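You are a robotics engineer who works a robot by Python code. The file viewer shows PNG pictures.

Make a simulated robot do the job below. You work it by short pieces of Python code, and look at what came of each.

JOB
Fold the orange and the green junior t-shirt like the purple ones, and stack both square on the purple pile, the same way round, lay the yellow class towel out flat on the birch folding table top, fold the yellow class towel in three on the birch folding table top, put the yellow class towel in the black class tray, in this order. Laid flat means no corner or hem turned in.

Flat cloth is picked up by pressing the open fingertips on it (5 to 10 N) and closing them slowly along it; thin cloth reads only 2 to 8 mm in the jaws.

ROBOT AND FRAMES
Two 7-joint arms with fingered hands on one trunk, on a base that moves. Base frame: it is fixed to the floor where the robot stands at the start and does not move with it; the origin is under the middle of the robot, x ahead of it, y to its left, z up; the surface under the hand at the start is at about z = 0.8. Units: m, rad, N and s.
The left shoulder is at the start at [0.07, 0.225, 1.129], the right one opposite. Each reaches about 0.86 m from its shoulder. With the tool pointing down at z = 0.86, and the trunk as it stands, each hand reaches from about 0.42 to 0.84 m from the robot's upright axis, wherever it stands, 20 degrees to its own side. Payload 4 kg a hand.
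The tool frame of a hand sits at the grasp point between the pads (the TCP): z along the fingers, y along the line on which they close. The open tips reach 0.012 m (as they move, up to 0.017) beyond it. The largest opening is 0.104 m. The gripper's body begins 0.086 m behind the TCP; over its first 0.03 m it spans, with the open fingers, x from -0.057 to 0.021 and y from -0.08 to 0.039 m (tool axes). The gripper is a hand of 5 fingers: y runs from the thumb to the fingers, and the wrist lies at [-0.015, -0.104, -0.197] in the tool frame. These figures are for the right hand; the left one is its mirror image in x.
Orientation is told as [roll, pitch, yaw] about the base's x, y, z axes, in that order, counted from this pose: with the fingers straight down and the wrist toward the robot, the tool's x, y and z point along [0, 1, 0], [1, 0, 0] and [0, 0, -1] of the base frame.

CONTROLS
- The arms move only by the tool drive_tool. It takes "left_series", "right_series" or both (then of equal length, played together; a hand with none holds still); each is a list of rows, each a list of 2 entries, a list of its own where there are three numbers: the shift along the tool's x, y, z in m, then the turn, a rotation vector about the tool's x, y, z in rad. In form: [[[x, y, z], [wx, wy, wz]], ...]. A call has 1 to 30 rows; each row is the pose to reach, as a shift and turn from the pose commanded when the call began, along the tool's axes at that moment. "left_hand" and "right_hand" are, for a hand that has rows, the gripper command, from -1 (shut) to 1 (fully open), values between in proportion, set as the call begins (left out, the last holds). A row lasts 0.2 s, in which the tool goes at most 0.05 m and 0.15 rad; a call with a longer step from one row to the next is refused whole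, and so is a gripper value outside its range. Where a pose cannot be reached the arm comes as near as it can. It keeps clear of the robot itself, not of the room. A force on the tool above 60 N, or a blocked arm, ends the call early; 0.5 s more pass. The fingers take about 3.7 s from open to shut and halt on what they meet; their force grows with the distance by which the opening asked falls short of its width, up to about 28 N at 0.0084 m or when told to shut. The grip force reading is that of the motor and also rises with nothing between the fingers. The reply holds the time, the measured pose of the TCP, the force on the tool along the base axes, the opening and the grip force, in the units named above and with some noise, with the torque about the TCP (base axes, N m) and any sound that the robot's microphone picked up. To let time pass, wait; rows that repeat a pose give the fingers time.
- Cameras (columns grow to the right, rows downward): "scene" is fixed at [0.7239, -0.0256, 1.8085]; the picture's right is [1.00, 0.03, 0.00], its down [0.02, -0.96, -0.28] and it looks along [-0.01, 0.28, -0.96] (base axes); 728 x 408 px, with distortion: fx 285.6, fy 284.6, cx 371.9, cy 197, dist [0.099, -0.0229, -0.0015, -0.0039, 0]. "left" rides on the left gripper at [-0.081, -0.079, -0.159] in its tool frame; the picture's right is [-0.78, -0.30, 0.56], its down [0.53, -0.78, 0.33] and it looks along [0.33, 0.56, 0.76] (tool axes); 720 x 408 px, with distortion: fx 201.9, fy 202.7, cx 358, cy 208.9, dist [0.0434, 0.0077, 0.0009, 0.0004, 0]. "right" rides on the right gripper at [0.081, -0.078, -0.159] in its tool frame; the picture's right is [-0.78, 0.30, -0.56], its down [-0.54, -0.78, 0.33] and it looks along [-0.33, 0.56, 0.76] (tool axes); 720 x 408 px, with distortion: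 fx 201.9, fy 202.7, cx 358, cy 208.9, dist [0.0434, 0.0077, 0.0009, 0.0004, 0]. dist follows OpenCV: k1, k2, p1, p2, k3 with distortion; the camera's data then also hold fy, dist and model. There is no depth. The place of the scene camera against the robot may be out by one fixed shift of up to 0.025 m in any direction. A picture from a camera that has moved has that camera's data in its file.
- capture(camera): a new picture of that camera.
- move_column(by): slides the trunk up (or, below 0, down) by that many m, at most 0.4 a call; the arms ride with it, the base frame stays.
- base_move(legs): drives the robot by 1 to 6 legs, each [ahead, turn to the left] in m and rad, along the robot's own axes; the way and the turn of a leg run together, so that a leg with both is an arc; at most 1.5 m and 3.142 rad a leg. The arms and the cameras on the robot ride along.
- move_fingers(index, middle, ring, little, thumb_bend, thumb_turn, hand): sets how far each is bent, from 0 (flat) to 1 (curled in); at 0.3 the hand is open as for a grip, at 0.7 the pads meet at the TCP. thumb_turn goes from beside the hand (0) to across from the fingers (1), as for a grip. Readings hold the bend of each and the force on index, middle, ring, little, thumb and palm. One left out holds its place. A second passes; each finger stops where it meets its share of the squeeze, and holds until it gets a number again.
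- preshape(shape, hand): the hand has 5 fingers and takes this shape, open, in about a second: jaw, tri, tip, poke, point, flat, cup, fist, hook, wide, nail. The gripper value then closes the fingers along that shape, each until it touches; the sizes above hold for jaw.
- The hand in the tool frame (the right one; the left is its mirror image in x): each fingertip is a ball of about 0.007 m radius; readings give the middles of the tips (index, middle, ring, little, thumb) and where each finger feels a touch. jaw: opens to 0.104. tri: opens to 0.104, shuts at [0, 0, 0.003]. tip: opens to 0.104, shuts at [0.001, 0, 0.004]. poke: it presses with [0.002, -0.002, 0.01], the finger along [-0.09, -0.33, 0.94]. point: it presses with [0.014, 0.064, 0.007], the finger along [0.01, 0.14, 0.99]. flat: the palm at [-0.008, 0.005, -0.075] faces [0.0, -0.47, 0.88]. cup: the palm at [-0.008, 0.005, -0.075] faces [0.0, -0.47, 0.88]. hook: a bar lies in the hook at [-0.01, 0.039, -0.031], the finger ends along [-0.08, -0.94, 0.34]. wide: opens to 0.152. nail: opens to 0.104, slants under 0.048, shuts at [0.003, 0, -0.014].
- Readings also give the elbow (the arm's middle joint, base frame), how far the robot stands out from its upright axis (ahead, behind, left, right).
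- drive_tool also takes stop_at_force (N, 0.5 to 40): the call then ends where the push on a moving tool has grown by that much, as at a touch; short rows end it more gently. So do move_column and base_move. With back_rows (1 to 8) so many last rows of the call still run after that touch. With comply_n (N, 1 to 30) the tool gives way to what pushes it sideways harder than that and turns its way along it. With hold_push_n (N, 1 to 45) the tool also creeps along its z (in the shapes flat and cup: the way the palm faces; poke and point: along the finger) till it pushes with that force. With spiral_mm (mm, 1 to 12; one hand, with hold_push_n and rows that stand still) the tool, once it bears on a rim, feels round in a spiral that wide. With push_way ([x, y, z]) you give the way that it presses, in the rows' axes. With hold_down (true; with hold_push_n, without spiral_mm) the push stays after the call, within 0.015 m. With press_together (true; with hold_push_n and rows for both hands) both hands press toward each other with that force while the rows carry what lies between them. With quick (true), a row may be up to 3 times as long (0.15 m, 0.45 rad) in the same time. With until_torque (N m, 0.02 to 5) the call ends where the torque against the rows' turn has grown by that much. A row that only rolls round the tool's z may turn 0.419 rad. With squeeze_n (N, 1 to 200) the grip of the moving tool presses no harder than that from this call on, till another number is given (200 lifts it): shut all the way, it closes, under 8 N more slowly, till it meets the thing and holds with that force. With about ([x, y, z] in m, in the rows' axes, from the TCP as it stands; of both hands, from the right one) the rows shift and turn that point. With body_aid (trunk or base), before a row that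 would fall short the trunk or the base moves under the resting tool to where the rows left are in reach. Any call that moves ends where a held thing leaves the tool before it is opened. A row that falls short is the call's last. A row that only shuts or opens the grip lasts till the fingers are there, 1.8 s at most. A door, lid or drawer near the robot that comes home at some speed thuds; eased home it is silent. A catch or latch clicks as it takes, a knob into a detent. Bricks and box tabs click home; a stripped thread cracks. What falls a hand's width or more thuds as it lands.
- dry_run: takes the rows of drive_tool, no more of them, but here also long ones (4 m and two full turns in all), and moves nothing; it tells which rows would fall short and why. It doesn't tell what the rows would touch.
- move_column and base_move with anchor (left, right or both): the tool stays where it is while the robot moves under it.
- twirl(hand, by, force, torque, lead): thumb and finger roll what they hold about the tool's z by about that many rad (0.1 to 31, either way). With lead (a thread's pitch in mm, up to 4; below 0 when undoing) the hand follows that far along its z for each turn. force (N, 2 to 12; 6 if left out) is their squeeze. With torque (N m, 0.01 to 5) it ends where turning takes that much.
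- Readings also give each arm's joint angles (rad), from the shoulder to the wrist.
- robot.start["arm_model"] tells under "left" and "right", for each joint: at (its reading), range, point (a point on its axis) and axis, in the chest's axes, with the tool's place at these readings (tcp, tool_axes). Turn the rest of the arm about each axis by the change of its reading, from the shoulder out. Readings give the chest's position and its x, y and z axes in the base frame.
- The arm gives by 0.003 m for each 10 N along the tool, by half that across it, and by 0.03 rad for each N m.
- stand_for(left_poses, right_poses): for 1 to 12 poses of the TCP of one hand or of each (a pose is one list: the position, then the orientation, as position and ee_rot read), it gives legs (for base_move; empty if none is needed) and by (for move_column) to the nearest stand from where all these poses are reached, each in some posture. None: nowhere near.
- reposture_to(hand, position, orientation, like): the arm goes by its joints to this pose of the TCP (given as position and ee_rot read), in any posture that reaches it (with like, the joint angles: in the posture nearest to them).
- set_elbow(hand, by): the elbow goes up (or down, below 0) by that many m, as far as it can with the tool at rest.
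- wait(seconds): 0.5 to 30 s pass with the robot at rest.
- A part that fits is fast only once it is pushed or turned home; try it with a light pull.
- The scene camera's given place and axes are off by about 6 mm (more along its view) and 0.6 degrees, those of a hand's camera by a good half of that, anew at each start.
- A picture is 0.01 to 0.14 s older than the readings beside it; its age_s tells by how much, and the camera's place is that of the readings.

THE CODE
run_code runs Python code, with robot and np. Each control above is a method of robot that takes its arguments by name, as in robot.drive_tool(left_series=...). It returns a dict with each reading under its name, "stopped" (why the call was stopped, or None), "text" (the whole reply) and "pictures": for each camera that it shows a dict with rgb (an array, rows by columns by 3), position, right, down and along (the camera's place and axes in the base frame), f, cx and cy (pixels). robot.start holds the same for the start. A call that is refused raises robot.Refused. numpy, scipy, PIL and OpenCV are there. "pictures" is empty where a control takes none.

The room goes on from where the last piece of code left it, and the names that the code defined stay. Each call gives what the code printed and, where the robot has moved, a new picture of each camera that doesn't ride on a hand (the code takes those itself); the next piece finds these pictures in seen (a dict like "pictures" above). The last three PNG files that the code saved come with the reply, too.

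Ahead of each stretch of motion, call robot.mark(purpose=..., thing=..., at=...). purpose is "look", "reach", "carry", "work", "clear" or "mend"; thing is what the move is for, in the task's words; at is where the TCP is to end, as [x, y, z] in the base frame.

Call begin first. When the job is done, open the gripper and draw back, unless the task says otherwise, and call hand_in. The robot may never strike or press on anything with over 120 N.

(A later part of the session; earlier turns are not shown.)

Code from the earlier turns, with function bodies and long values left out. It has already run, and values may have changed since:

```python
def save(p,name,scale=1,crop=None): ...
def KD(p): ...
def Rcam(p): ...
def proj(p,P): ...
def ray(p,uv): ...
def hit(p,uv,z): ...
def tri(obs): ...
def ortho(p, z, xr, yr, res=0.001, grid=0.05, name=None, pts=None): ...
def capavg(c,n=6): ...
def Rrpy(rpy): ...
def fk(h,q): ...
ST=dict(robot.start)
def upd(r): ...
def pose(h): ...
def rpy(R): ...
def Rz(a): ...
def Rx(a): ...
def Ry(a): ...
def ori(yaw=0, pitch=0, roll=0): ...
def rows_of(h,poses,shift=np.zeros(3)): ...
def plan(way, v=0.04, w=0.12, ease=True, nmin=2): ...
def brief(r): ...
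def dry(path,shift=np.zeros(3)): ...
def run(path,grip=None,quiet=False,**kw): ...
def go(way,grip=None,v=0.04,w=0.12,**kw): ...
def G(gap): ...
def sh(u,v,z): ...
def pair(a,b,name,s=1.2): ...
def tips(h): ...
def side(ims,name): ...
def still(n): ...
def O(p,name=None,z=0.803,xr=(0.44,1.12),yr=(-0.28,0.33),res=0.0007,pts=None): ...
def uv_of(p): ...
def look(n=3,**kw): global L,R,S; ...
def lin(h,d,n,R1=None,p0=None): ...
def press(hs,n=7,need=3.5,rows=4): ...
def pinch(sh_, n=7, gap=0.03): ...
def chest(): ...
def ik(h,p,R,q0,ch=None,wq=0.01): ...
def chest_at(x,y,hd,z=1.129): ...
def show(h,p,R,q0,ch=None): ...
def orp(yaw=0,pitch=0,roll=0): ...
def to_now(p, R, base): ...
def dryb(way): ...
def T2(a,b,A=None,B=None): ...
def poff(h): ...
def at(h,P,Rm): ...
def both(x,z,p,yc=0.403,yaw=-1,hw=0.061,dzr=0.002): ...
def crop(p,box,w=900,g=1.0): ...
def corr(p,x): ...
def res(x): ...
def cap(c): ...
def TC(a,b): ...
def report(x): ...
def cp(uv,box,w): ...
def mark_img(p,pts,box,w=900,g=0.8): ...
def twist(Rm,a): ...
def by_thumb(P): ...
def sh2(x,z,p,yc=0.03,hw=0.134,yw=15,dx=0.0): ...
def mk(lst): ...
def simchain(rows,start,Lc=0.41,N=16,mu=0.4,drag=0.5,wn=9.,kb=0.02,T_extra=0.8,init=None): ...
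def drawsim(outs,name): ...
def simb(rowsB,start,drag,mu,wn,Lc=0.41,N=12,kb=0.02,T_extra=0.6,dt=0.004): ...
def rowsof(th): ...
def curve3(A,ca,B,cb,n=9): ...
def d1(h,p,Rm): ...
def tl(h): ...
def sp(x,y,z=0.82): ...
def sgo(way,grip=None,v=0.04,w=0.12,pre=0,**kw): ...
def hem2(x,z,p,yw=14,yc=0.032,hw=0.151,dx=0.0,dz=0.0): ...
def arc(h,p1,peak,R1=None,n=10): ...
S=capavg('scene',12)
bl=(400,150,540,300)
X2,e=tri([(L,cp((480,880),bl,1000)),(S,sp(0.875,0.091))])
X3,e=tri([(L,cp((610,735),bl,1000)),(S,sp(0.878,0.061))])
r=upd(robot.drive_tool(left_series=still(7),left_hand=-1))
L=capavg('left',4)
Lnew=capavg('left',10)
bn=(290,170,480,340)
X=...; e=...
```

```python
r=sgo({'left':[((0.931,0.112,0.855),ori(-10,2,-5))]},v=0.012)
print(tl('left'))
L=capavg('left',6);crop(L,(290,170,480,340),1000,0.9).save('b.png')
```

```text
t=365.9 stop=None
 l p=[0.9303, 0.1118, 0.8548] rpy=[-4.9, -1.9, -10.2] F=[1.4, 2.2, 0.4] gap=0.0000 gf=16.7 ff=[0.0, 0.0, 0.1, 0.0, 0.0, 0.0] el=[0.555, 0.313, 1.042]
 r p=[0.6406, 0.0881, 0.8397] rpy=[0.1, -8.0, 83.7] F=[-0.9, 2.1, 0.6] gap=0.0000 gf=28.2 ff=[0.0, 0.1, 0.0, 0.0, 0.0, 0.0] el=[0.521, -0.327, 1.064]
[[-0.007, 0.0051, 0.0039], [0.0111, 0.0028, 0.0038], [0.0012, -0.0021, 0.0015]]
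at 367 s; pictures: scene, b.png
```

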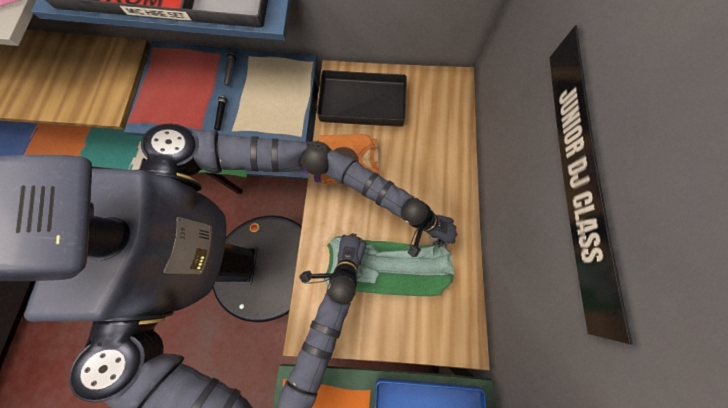

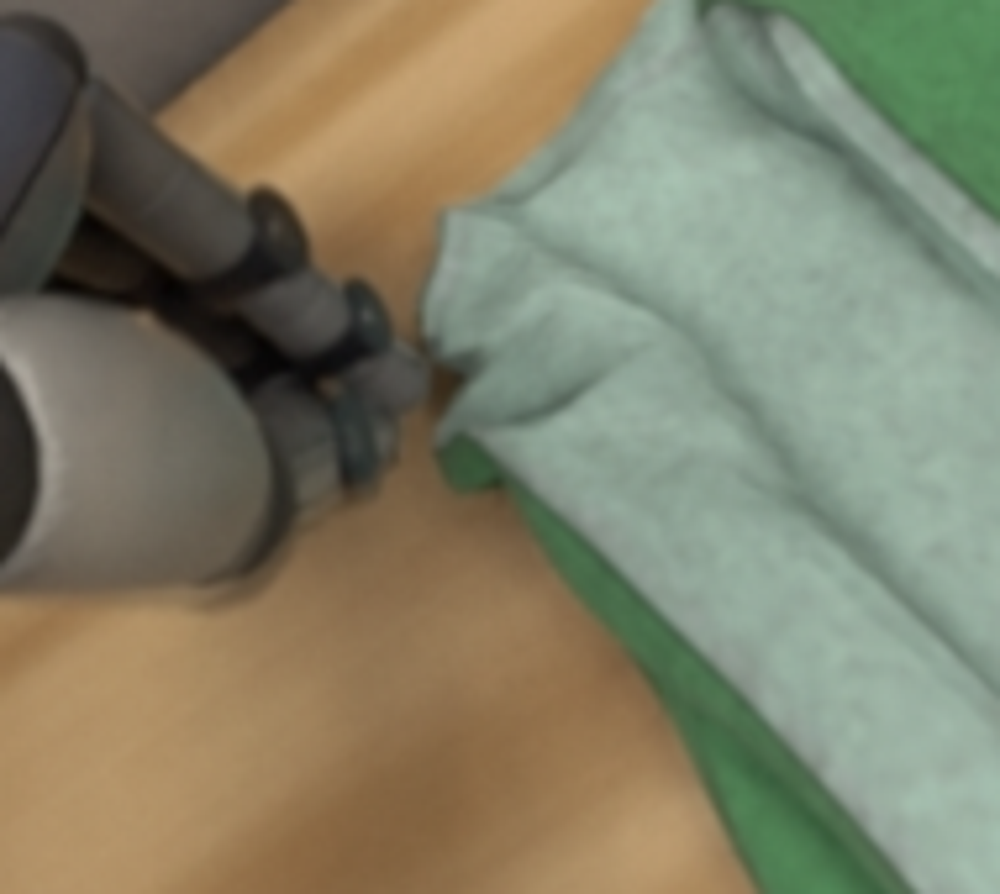

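```python
for a,b in [((392,490),(468,490)),((585,325),(650,338)),((370,195),(447,212)),((740,520),(800,520)),((425,480),(500,482)),((450,425),(515,428))]:
    X,e=tri([(Lnew,cp(a,bn,1000)),(L,cp(b,bn,1000))]);print(np.round(X,4),np.round(e,1).tolist())
for z in (0.815,0.825,0.835): print(z,np.round(hit(L,cp((445,440),bn,1000),z),4),np.round(hit(S,sp(0.931,0.107),z),4))
```

```text
[0.9295 0.1145 0.8038] [[-0.2, -0.5], [0.1, 0.4]]
[0.9407 0.0646 0.7844] [[-0.0, -0.0], [-0.0, -0.0]]
[0.9732 0.0806 0.8266] [[-0.0, -0.2], [-0.0, 0.1]]
[0.8958 0.0648 0.7656] [[-0.4, -0.5], [0.3, 0.5]]
[0.9279 0.1082 0.8011] [[-0.1, -0.3], [0.1, 0.3]]
[0.9454 0.1034 0.7781] [[-0.3, -0.7], [0.2, 0.6]]
0.815 [[0.937  0.1103 0.815 ]] [[0.9321 0.1077 0.815 ]]
0.825 [[0.9321 0.1077 0.825 ]] [[0.93   0.1064 0.825 ]]
0.835 [[0.9272 0.1052 0.835 ]] [[0.9279 0.1051 0.835 ]]
at 367 s; pictures: none, as the robot has not moved
```

```python
robot.mark(purpose='mend',thing='green junior t-shirt',at=[0.929,0.103,0.822])
p0=pose('left')
path={'left':lin('left',[-0.001,-0.008,-0.008],4,ori(-8,1,3))}
pe=path['left'][-1]
path['left']+=[(pe[0]+np.array([0,-0.0003*i,-0.0083*i]),pe[1]) for i in (1,2,3)]
r=run(path,{'left':G(0.034)})
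r=upd(robot.drive_tool(left_series=still(7),left_hand=-1));brief(r)
print(tl('left'))
L=capavg('left',4);crop(L,(290,170,480,340),1000,0.9).save('b.png')
```

```text
t=368.4 stop=None
 l p=[0.9294, 0.1028, 0.8224] rpy=[2.9, -1.2, -7.7] F=[1.4, 1.2, 0.1] gap=0.0351 gf=0.1 ff=[0.0, 0.1, 0.1, 0.1, 0.0, 0.0] el=[0.556, 0.28, 1.037]
 r p=[0.6406, 0.0882, 0.8398] rpy=[0.1, -8.0, 83.7] F=[-0.8, 2.3, 0.5] gap=0.0000 gf=27.9 ff=[0.0, 0.0, 0.0, 0.1, 0.0, 0.0] el=[0.521, -0.327, 1.064]
t=371.5 stop=None
 l p=[0.9295, 0.1026, 0.8221] rpy=[2.9, -1.2, -7.7] F=[1.5, 0.8, 0.5] gap=0.0000 gf=28.8 ff=[0.0, 0.0, 0.0, 0.0, 0.1, 0.1] el=[0.556, 0.28, 1.037]
 r p=[0.6406, 0.0881, 0.8398] rpy=[0.1, -8.0, 83.7] F=[-0.8, 2.3, 0.4] gap=0.0000 gf=28.4 ff=[0.1, 0.0, 0.0, 0.0, 0.1, 0.0] el=[0.521, -0.327, 1.064]
[[-0.0068, 0.0027, 0.0038], [0.007, 0.002, 0.0036], [0.0041, -0.0061, 0.0034]]
at 372 s; pictures: scene, b.png
```

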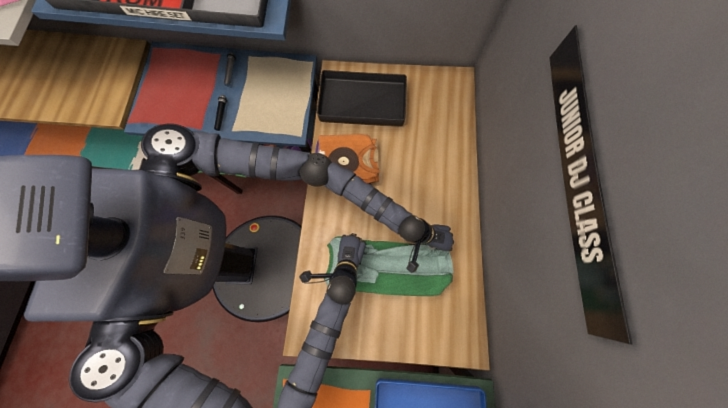

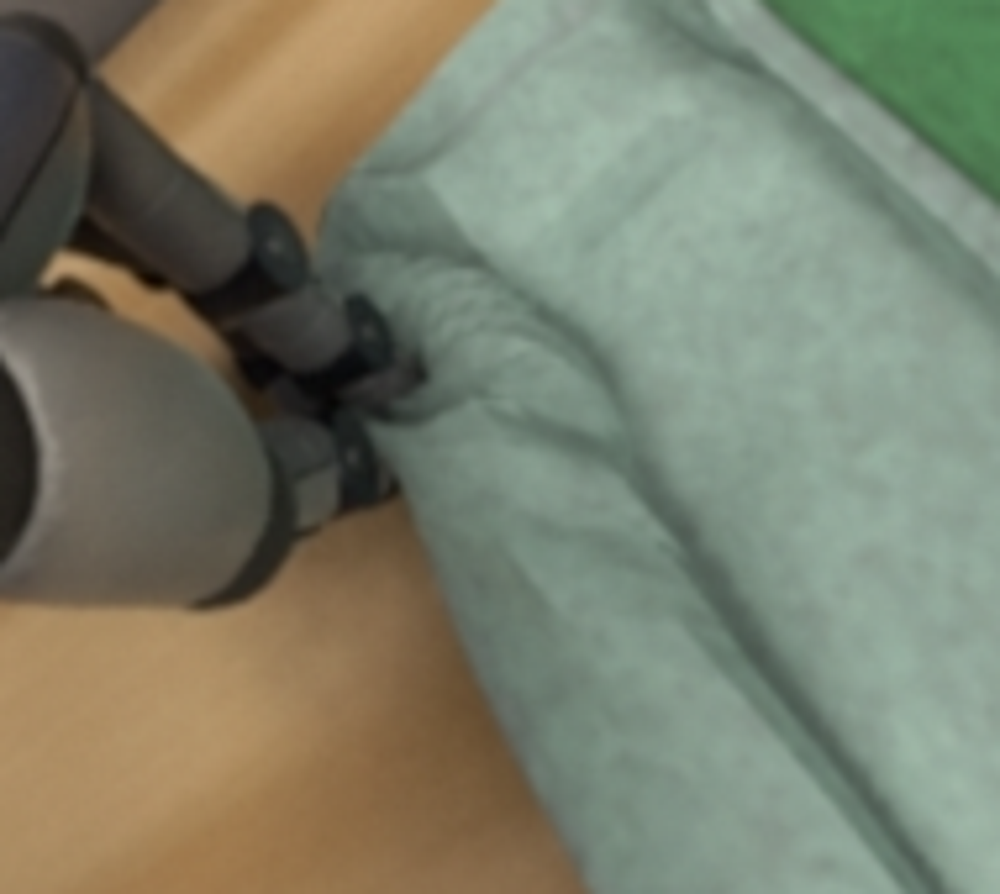

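```python
robot.mark(purpose='mend',thing='green junior t-shirt',at=[0.936,0.16,0.84])
w={'left':[((0.932,0.118,0.848),ori(-8,2,3)),((0.937,0.162,0.84),ori(-8,3,3))],'right':[((0.641,0.122,0.86),ori(82,4)),((0.642,0.16,0.845),ori(80,0))]}
r=sgo(w,v=0.018)
print(tl('left'))
look()
```

```text
t=373.4 stop=None
 l p=[0.9372, 0.1618, 0.8397] rpy=[2.8, -2.7, -8.1] F=[1.5, -0.2, -1.3] gap=0.0000 gf=27.4 ff=[0.1, 0.0, 0.0, 0.0, 0.0, 0.0] el=[0.551, 0.33, 1.036]
 r p=[0.6418, 0.1601, 0.8454] rpy=[-0.3, -0.1, 80.2] F=[0.5, -0.7, 1.1] gap=0.0000 gf=28.4 ff=[0.1, 0.1, 0.0, 0.0, 0.0, 0.0] el=[0.558, -0.242, 1.087]
[[-0.0068, 0.0027, 0.0038], [0.007, 0.002, 0.0036], [0.0041, -0.0061, 0.0034]]
at 374 s; pictures: scene, a.png, b.png, c.png
```

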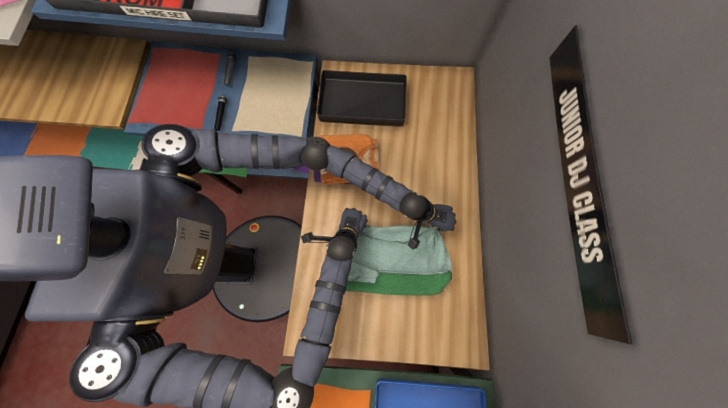

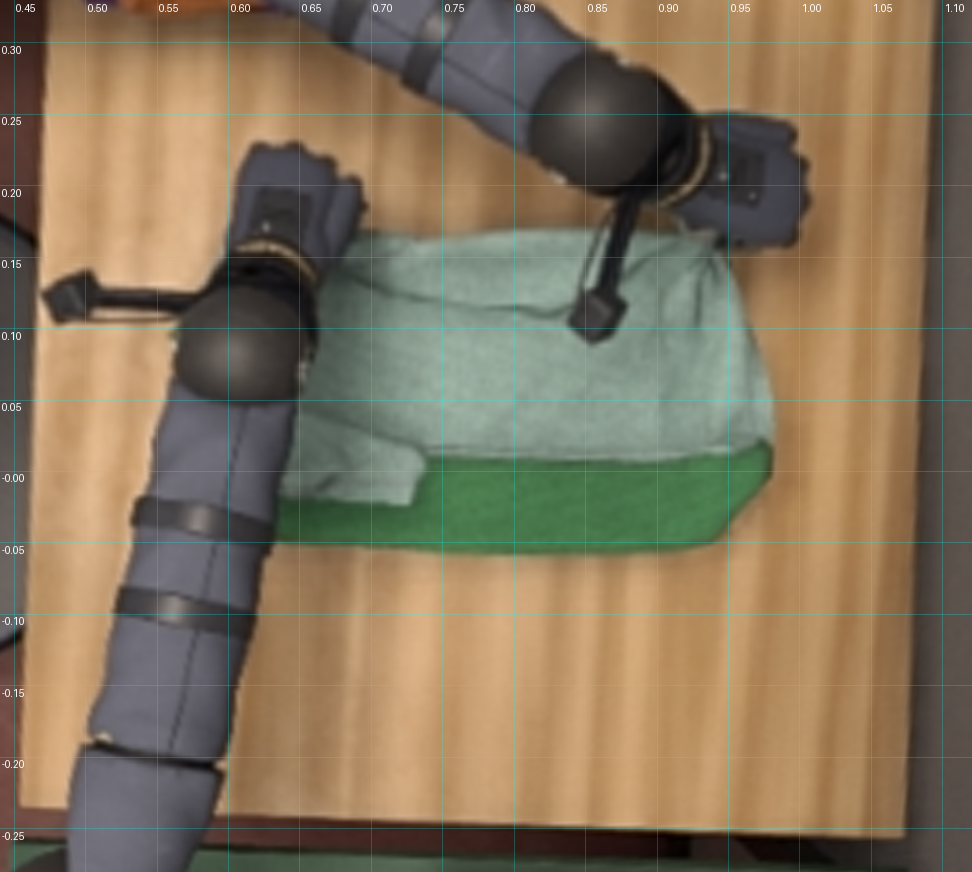

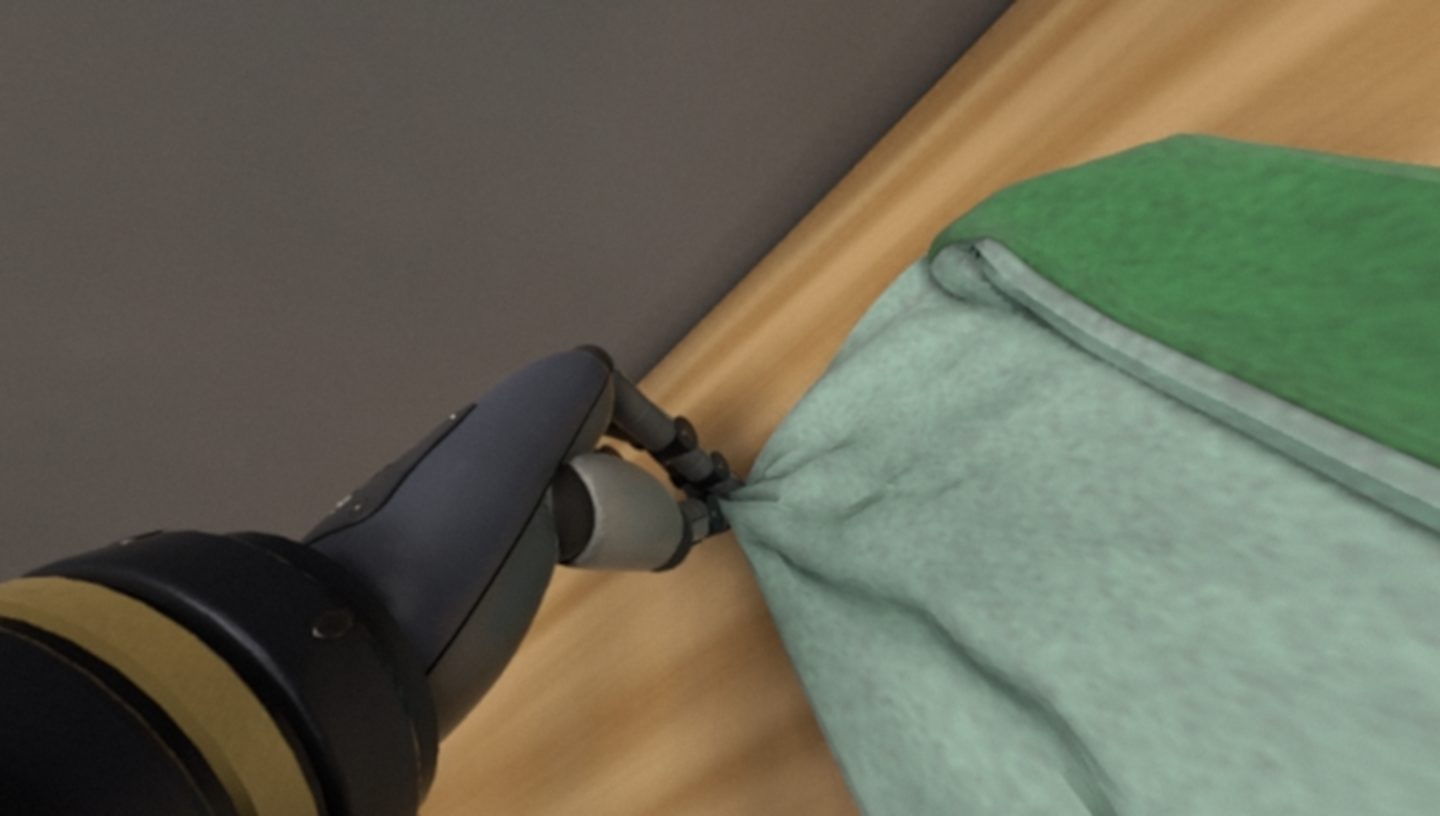

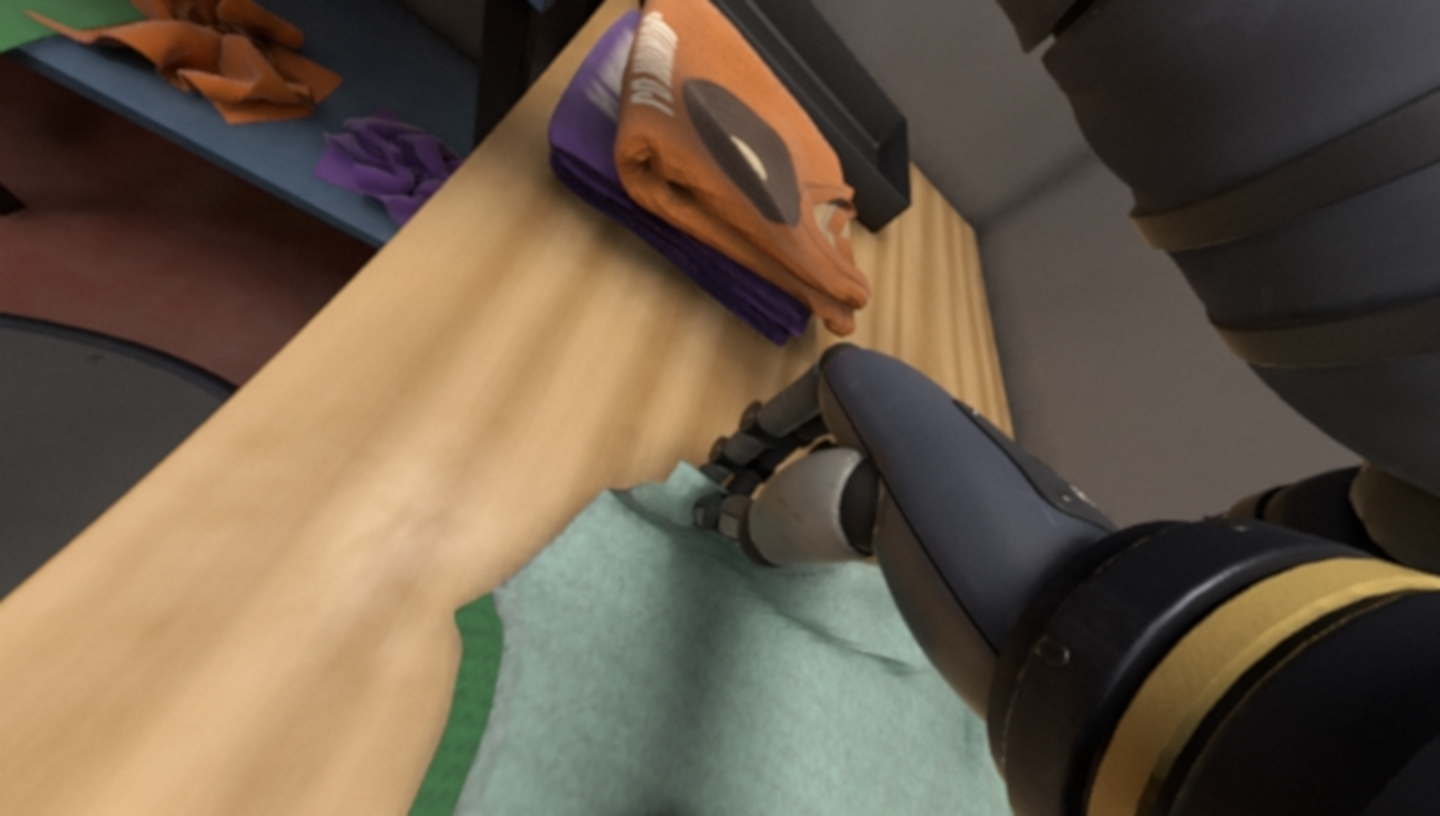

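```python
path={'right':arc('right',(0.64,0.096,0.832),0.864,ori(82,6),10),'left':arc('left',(0.939,0.076,0.83),0.862,ori(-20,6,38),10)}
t=dry(path);print(t.split('\n')[0])
assert t.startswith('every')
robot.mark(purpose='work',thing='green junior t-shirt',at=[0.939,0.076,0.83])
r=run(path)
look()
```

```text
every row is in reach
t=376.1 stop=None
 l p=[0.9388, 0.0752, 0.8312] rpy=[38.2, -6.3, -20.2] F=[-0.6, 1.6, 0.0] gap=0.0000 gf=28.1 ff=[0.0, 0.0, 0.0, 0.0, 0.1, 0.0] el=[0.548, 0.205, 1.043]
 r p=[0.6401, 0.0955, 0.8321] rpy=[0.0, -6.0, 81.9] F=[-1.7, 0.9, 0.8] gap=0.0000 gf=28.2 ff=[0.0, 0.0, 0.0, 0.1, 0.0, 0.1] el=[0.528, -0.316, 1.067]
at 376 s; pictures: scene, a.png, b.png, c.png
```

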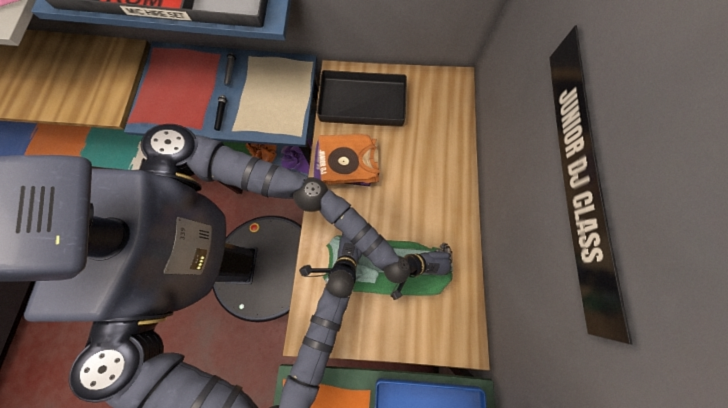

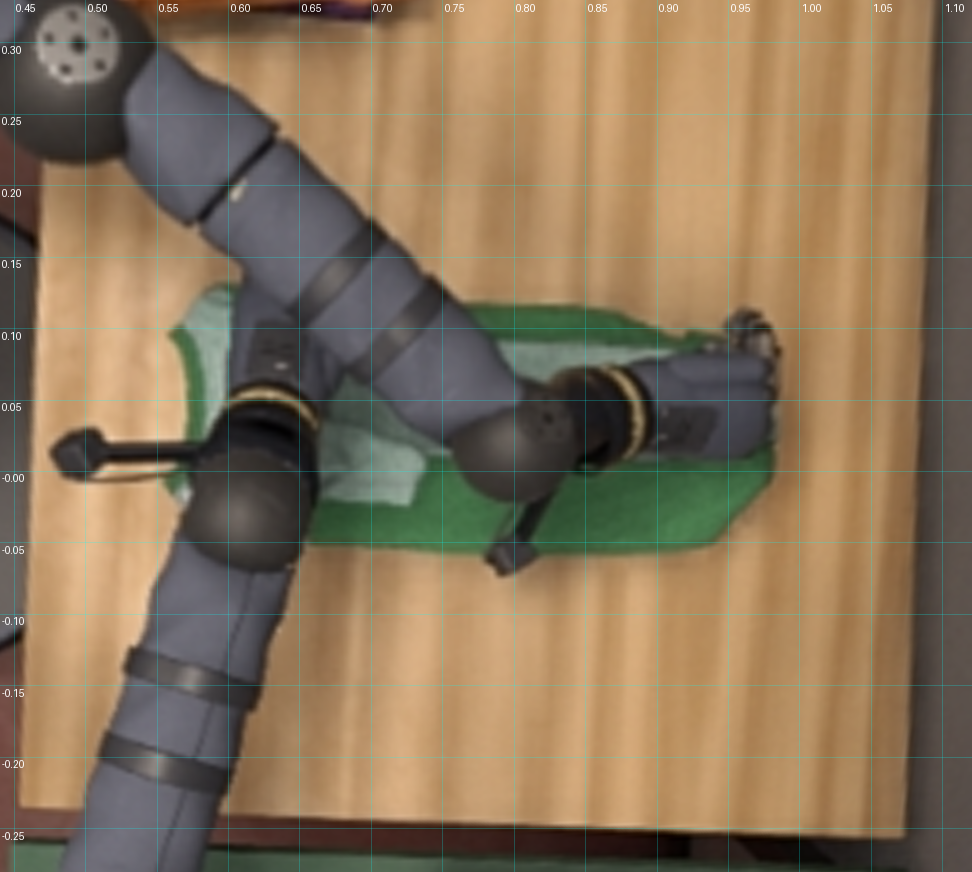

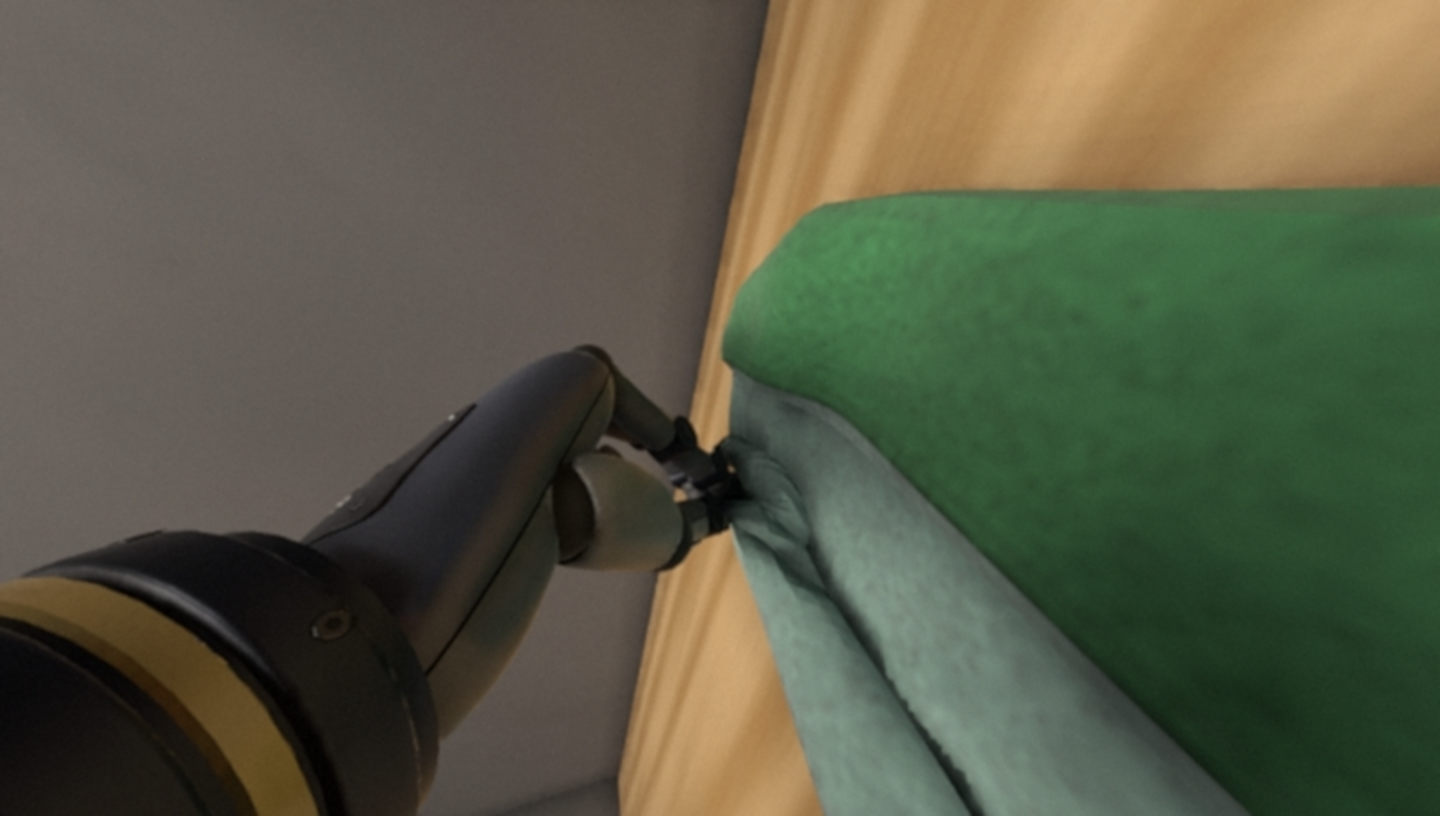

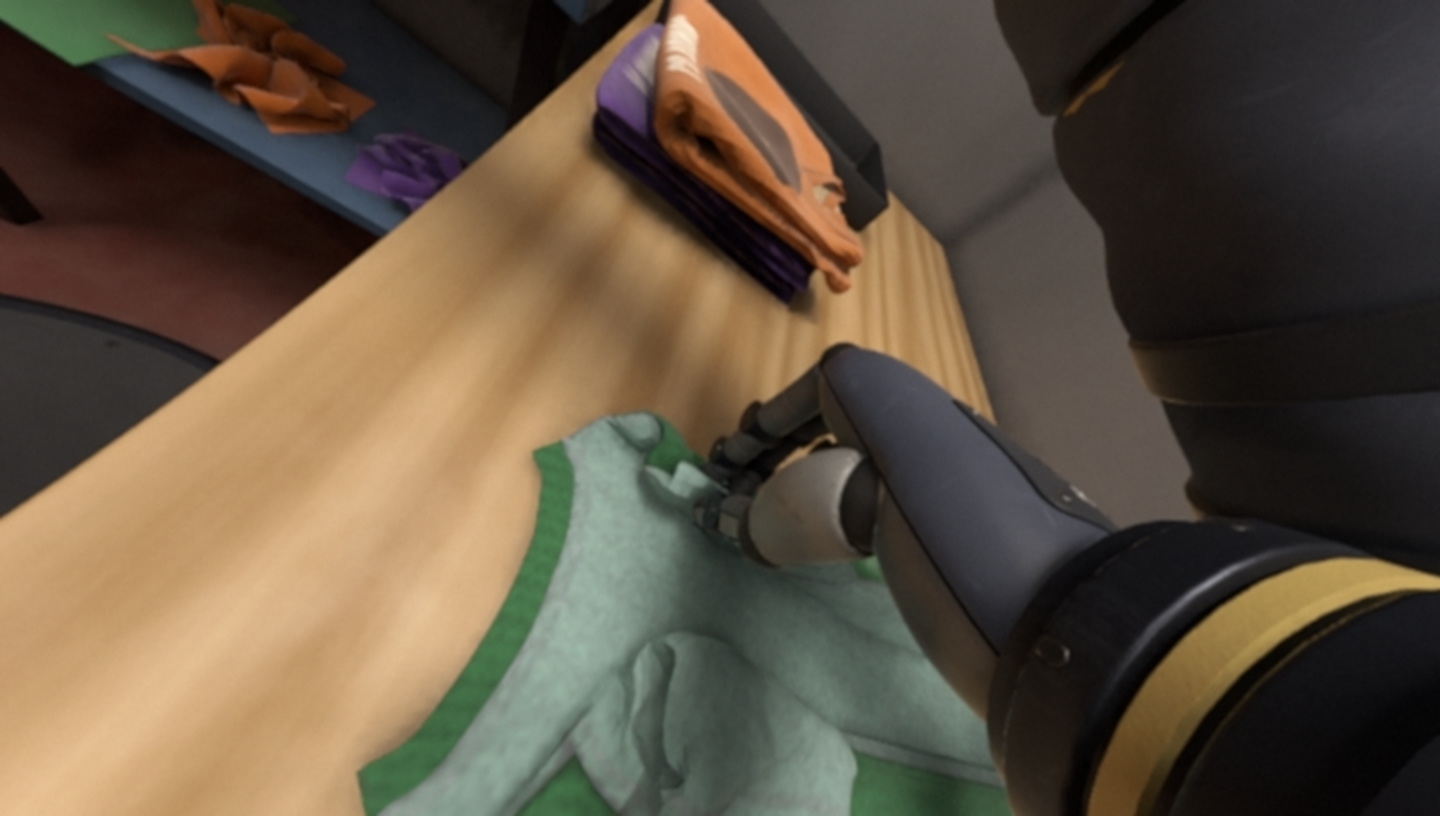

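```python
robot.mark(purpose='clear',thing='green junior t-shirt',at=[0.70,-0.03,0.90])
pl,Rl=pose('left');pr,Rr=pose('right')
PR=lin('right',[0,-0.012,-0.006],6,ori(82,5))
PL=lin('left',[0.004,0.008,0.004],6,ori(-18,6,32))
q=PR[-1][0];ql=PL[-1][0]
PR+=[(q+np.array([0.001*i,-0.013*i,0.0005*i*i]),ori(82,6)) for i in range(1,6)]
PL+=[(ql+np.array(d),ori(-18+i,6,30-5*i)) for i,d in enumerate([(0.001,0.001,0.005),(0.002,0.003,0.014),(0.002,0.007,0.028),(0.0,0.014,0.045),(-0.003,0.024,0.06)])]
q=PR[-1][0];ql=PL[-1][0]
PR+=[(q+np.array(d),ori(78-7*i,5)) for i,d in enumerate([(0.003,-0.014,0.014),(0.012,-0.03,0.035),(0.03,-0.05,0.055),(0.05,-0.065,0.065)])]
PL+=[(ql+np.array(d),ori(-14,5,6-5*i)) for i,d in enumerate([(-0.002,0.012,0.008),(-0.004,0.022,0.012),(-0.005,0.03,0.014),(-0.005,0.033,0.015)])]
path={'left':PL,'right':PR};t=dry(path);print(t.split('\n')[0]);assert t.startswith('every')
r=run(path,{'left':G(0.036),'right':G(0.036)})
print(ST['right_joint angles'])
look()
```

```text
every row is in reach
t=379.6 stop=None
 l p=[0.9352, 0.1412, 0.9087] rpy=[-9.0, -4.7, -13.9] F=[1.4, 1.3, 1.4] gap=0.0377 gf=0.1 ff=[0.0, 0.0, 0.0, 0.0, 0.0, 0.0] el=[0.552, 0.35, 1.055]
 r p=[0.6953, -0.0461, 0.9033] rpy=[0.0, -4.8, 57.1] F=[-1.1, 2.9, -0.4] gap=0.0364 gf=0.1 ff=[0.1, 0.0, 0.0, 0.1, 0.0, 0.0] el=[0.465, -0.41, 1.117]
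[1.524, 0.869, -1.63, 1.895, 1.48, -0.761, 0.047]
at 380 s; pictures: scene, a.png, b.png, c.png
```

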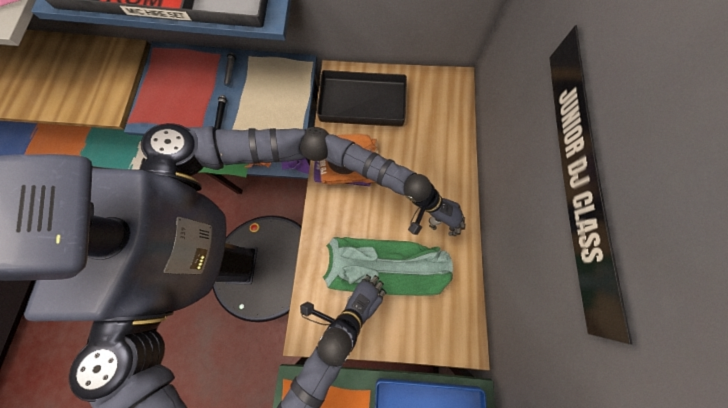

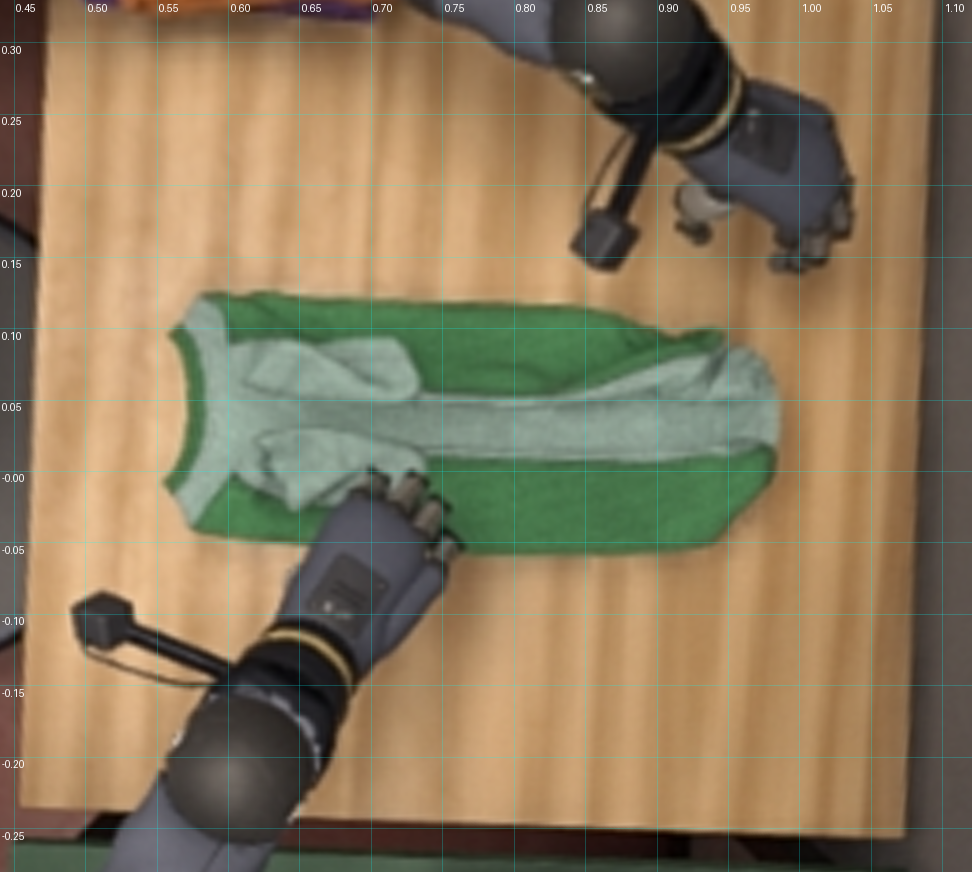

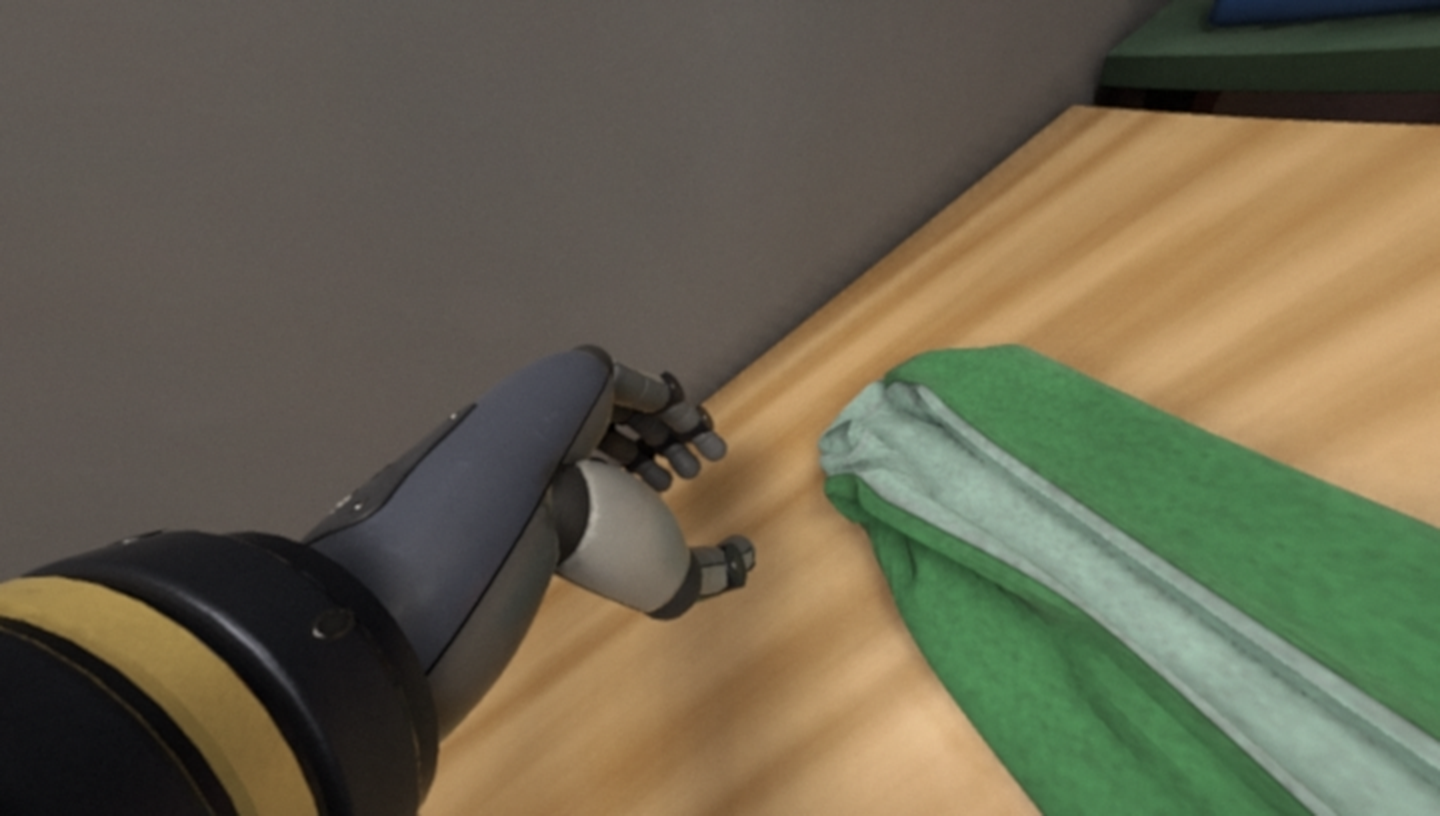

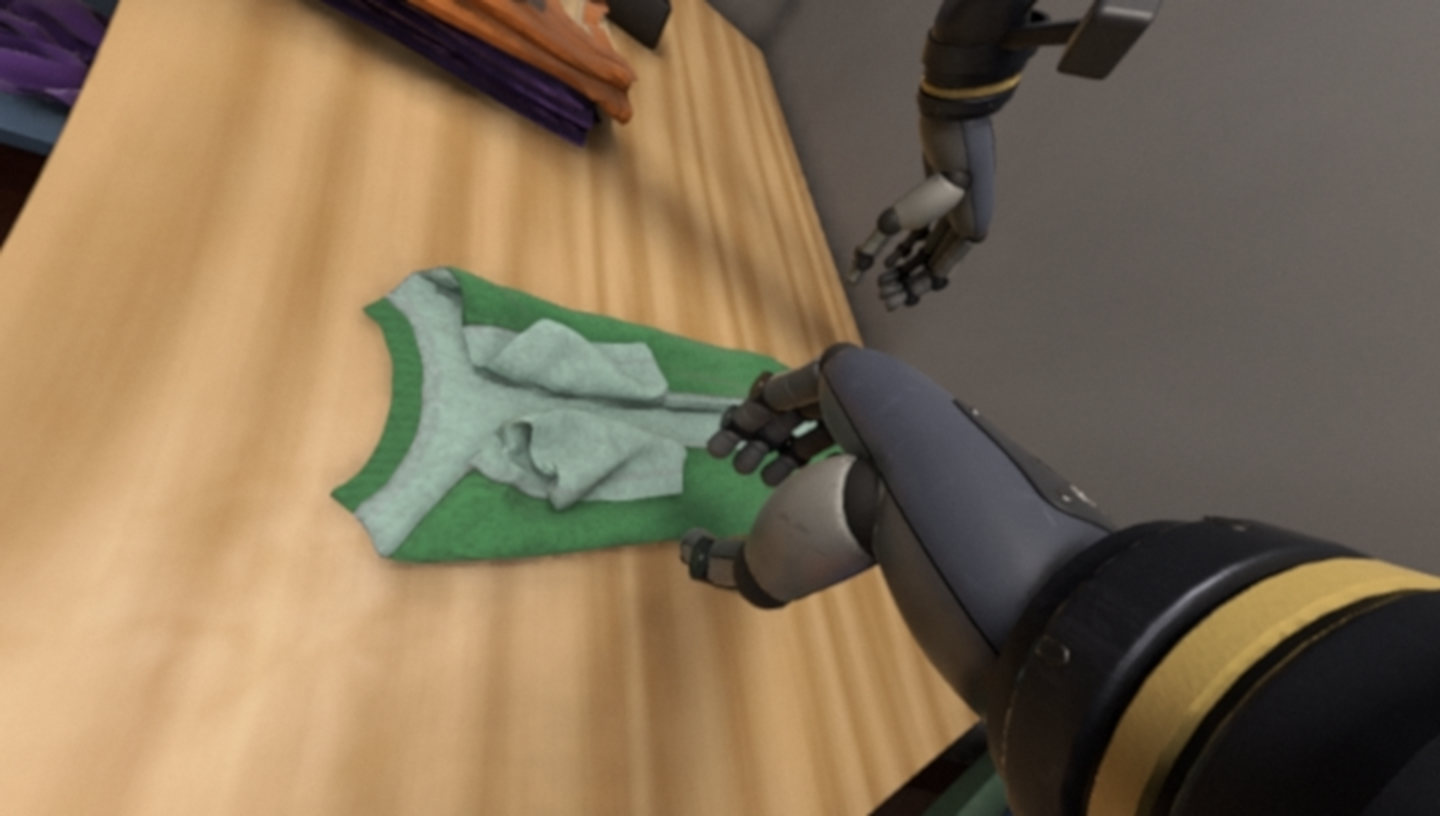

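```python
S=capavg('scene',10)
O(S,'a.png',0.815,(0.53,1.02),(-0.09,0.16),0.0004)
O(L,'b.png',0.815,(0.85,1.02),(-0.09,0.16),0.0003)
def d2(l,r_):
    t=dry({'left':[(np.array(p,float),R_) for p,R_ in l],'right':[(np.array(p,float),R_) for p,R_ in r_]}).split('\n')
    return 'ok' if t[0].startswith('every') else ' / '.join(x[:170] for x in t if 'short' in x)
for yw,rl in ((25,8),(20,12),(30,8),(15,15),(25,12)):
    l=[((0.935,0.09,0.87),ori(-yw,0,-rl)),((0.938,0.068,0.815),ori(-yw,0,-rl)),((0.78,0.07,0.98),ori(-yw,-5,-rl)),((0.635,0.075,0.845),ori(-yw,-8,-rl))]
    r_=[((0.93,-0.03,0.87),ori(yw,0,rl)),((0.945,-0.01,0.815),ori(yw,0,rl)),((0.78,-0.008,0.98),ori(yw,-5,rl)),((0.63,-0.003,0.845),ori(yw,-8,rl))]
    print(yw,rl,d2(l,r_))
```

```text
25 8 left hand would fall short: row 2 (row 2: the arm is stretched; short by 0.018 m and 0.0 rad; another posture of the arm reaches the last pose; with body_aid the robot lo / right hand would fall short: row 2 (row 2: the arm is stretched; short by 0.01 m and 0.0 rad; another posture of the arm reaches the last pose; with body_aid the robot lo
20 12 left hand would fall short: row 2 (row 2: the arm is stretched; short by 0.01 m and 0.0 rad; another posture of the arm reaches the last pose; with body_aid the robot loo / right hand would fall short: row 2 (row 2: joint 4 at its end (1 is at the shoulder); short by 0.005 m and 0.0 rad; another posture of the arm reaches the last pose; with
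30 8 left hand would fall short: row 2 (row 2: the arm is stretched; short by 0.043 m and 0.0 rad; another posture of the arm reaches the last pose; with body_aid the robot lo / right hand would fall short: row 2 (row 2: the arm is stretched; short by 0.026 m and 0.0 rad; another posture of the arm reaches the last pose; with body_aid the robot l
15 15 ok
25 12 left hand would fall short: row 2 (row 2: the arm is stretched; short by 0.033 m and 0.0 rad; another posture of the arm reaches the last pose; with body_aid the robot lo / right hand would fall short: row 2 (row 2: joint 4 at its end (1 is at the shoulder); short by 0.02 m and 0.0 rad; another posture of the arm reaches the last pose; with
at 380 s; pictures: scene, a.png, b.png
```

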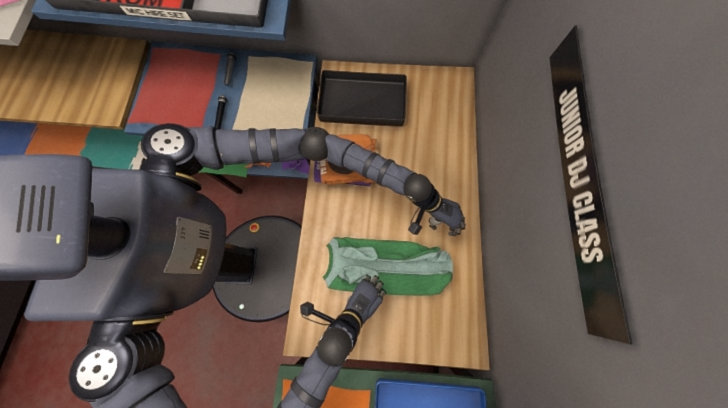

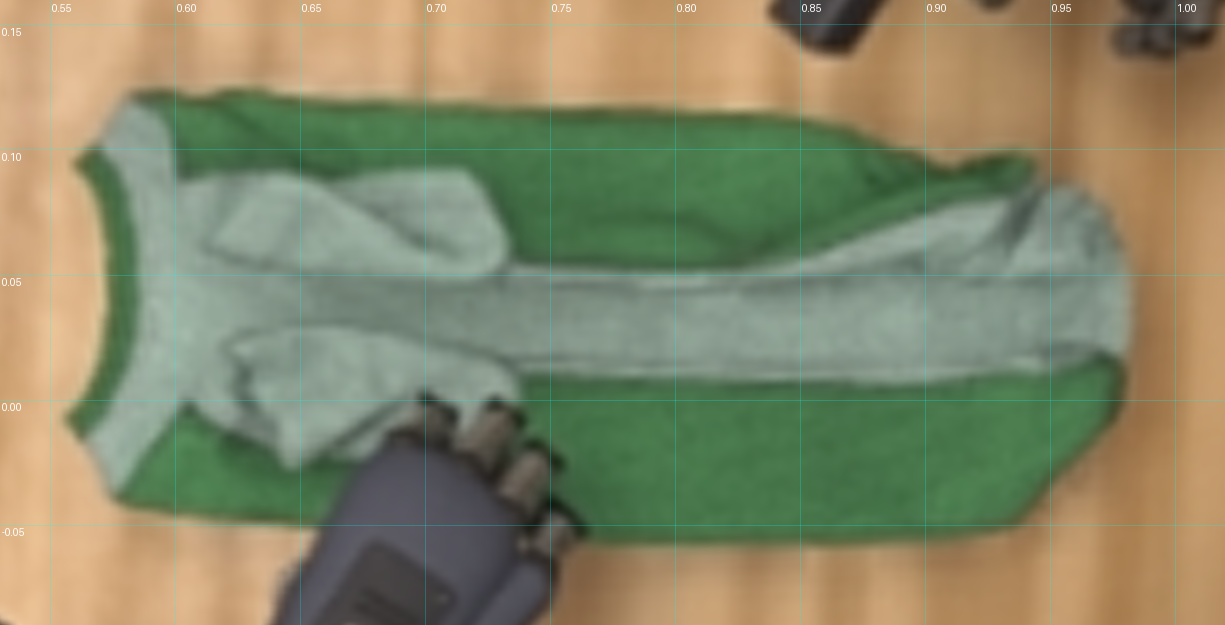

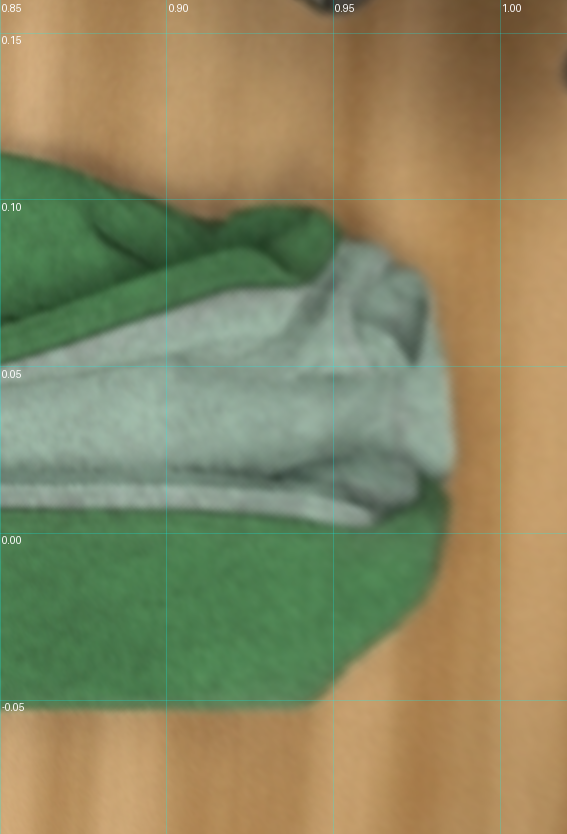

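```python
def d2s(l,r_,dx):
    sh=np.array([-dx,0,0])
    t=dry({'left':[(np.array(p,float)+sh,R_) for p,R_ in l],'right':[(np.array(p,float)+sh,R_) for p,R_ in r_]}).split('\n')
    return 'ok' if t[0].startswith('every') else ' / '.join(x[:110] for x in t if 'short' in x)
for dx in (0,0.04):
  for yw,rl in ((22,4),(26,3),(30,0),(18,7),(15,10),(36,0)):
    l=[((0.92,0.09,0.87),ori(-yw,0,-rl)),((0.932,0.072,0.815),ori(-yw,0,-rl)),((0.78,0.075,0.98),ori(-yw,-5,-rl)),((0.635,0.082,0.845),ori(-yw,-8,-rl)),((0.57,0.082,0.835),ori(-yw,-8,-rl))]
    r_=[((0.92,-0.03,0.87),ori(yw,0,rl)),((0.938,-0.014,0.815),ori(yw,0,rl)),((0.78,-0.01,0.98),ori(yw,-5,rl)),((0.63,-0.004,0.845),ori(yw,-8,rl)),((0.565,-0.004,0.835),ori(yw,-8,rl))]
    print(dx,yw,rl,d2s(l,r_,dx))
```

```text
0 22 4 ok
0 26 3 ok
0 30 0 ok
0 18 7 ok
0 15 10 ok
0 36 0 ok
0.04 22 4 ok
0.04 26 3 ok
0.04 30 0 ok
0.04 18 7 ok
0.04 15 10 ok
0.04 36 0 ok
at 380 s; pictures: scene
```

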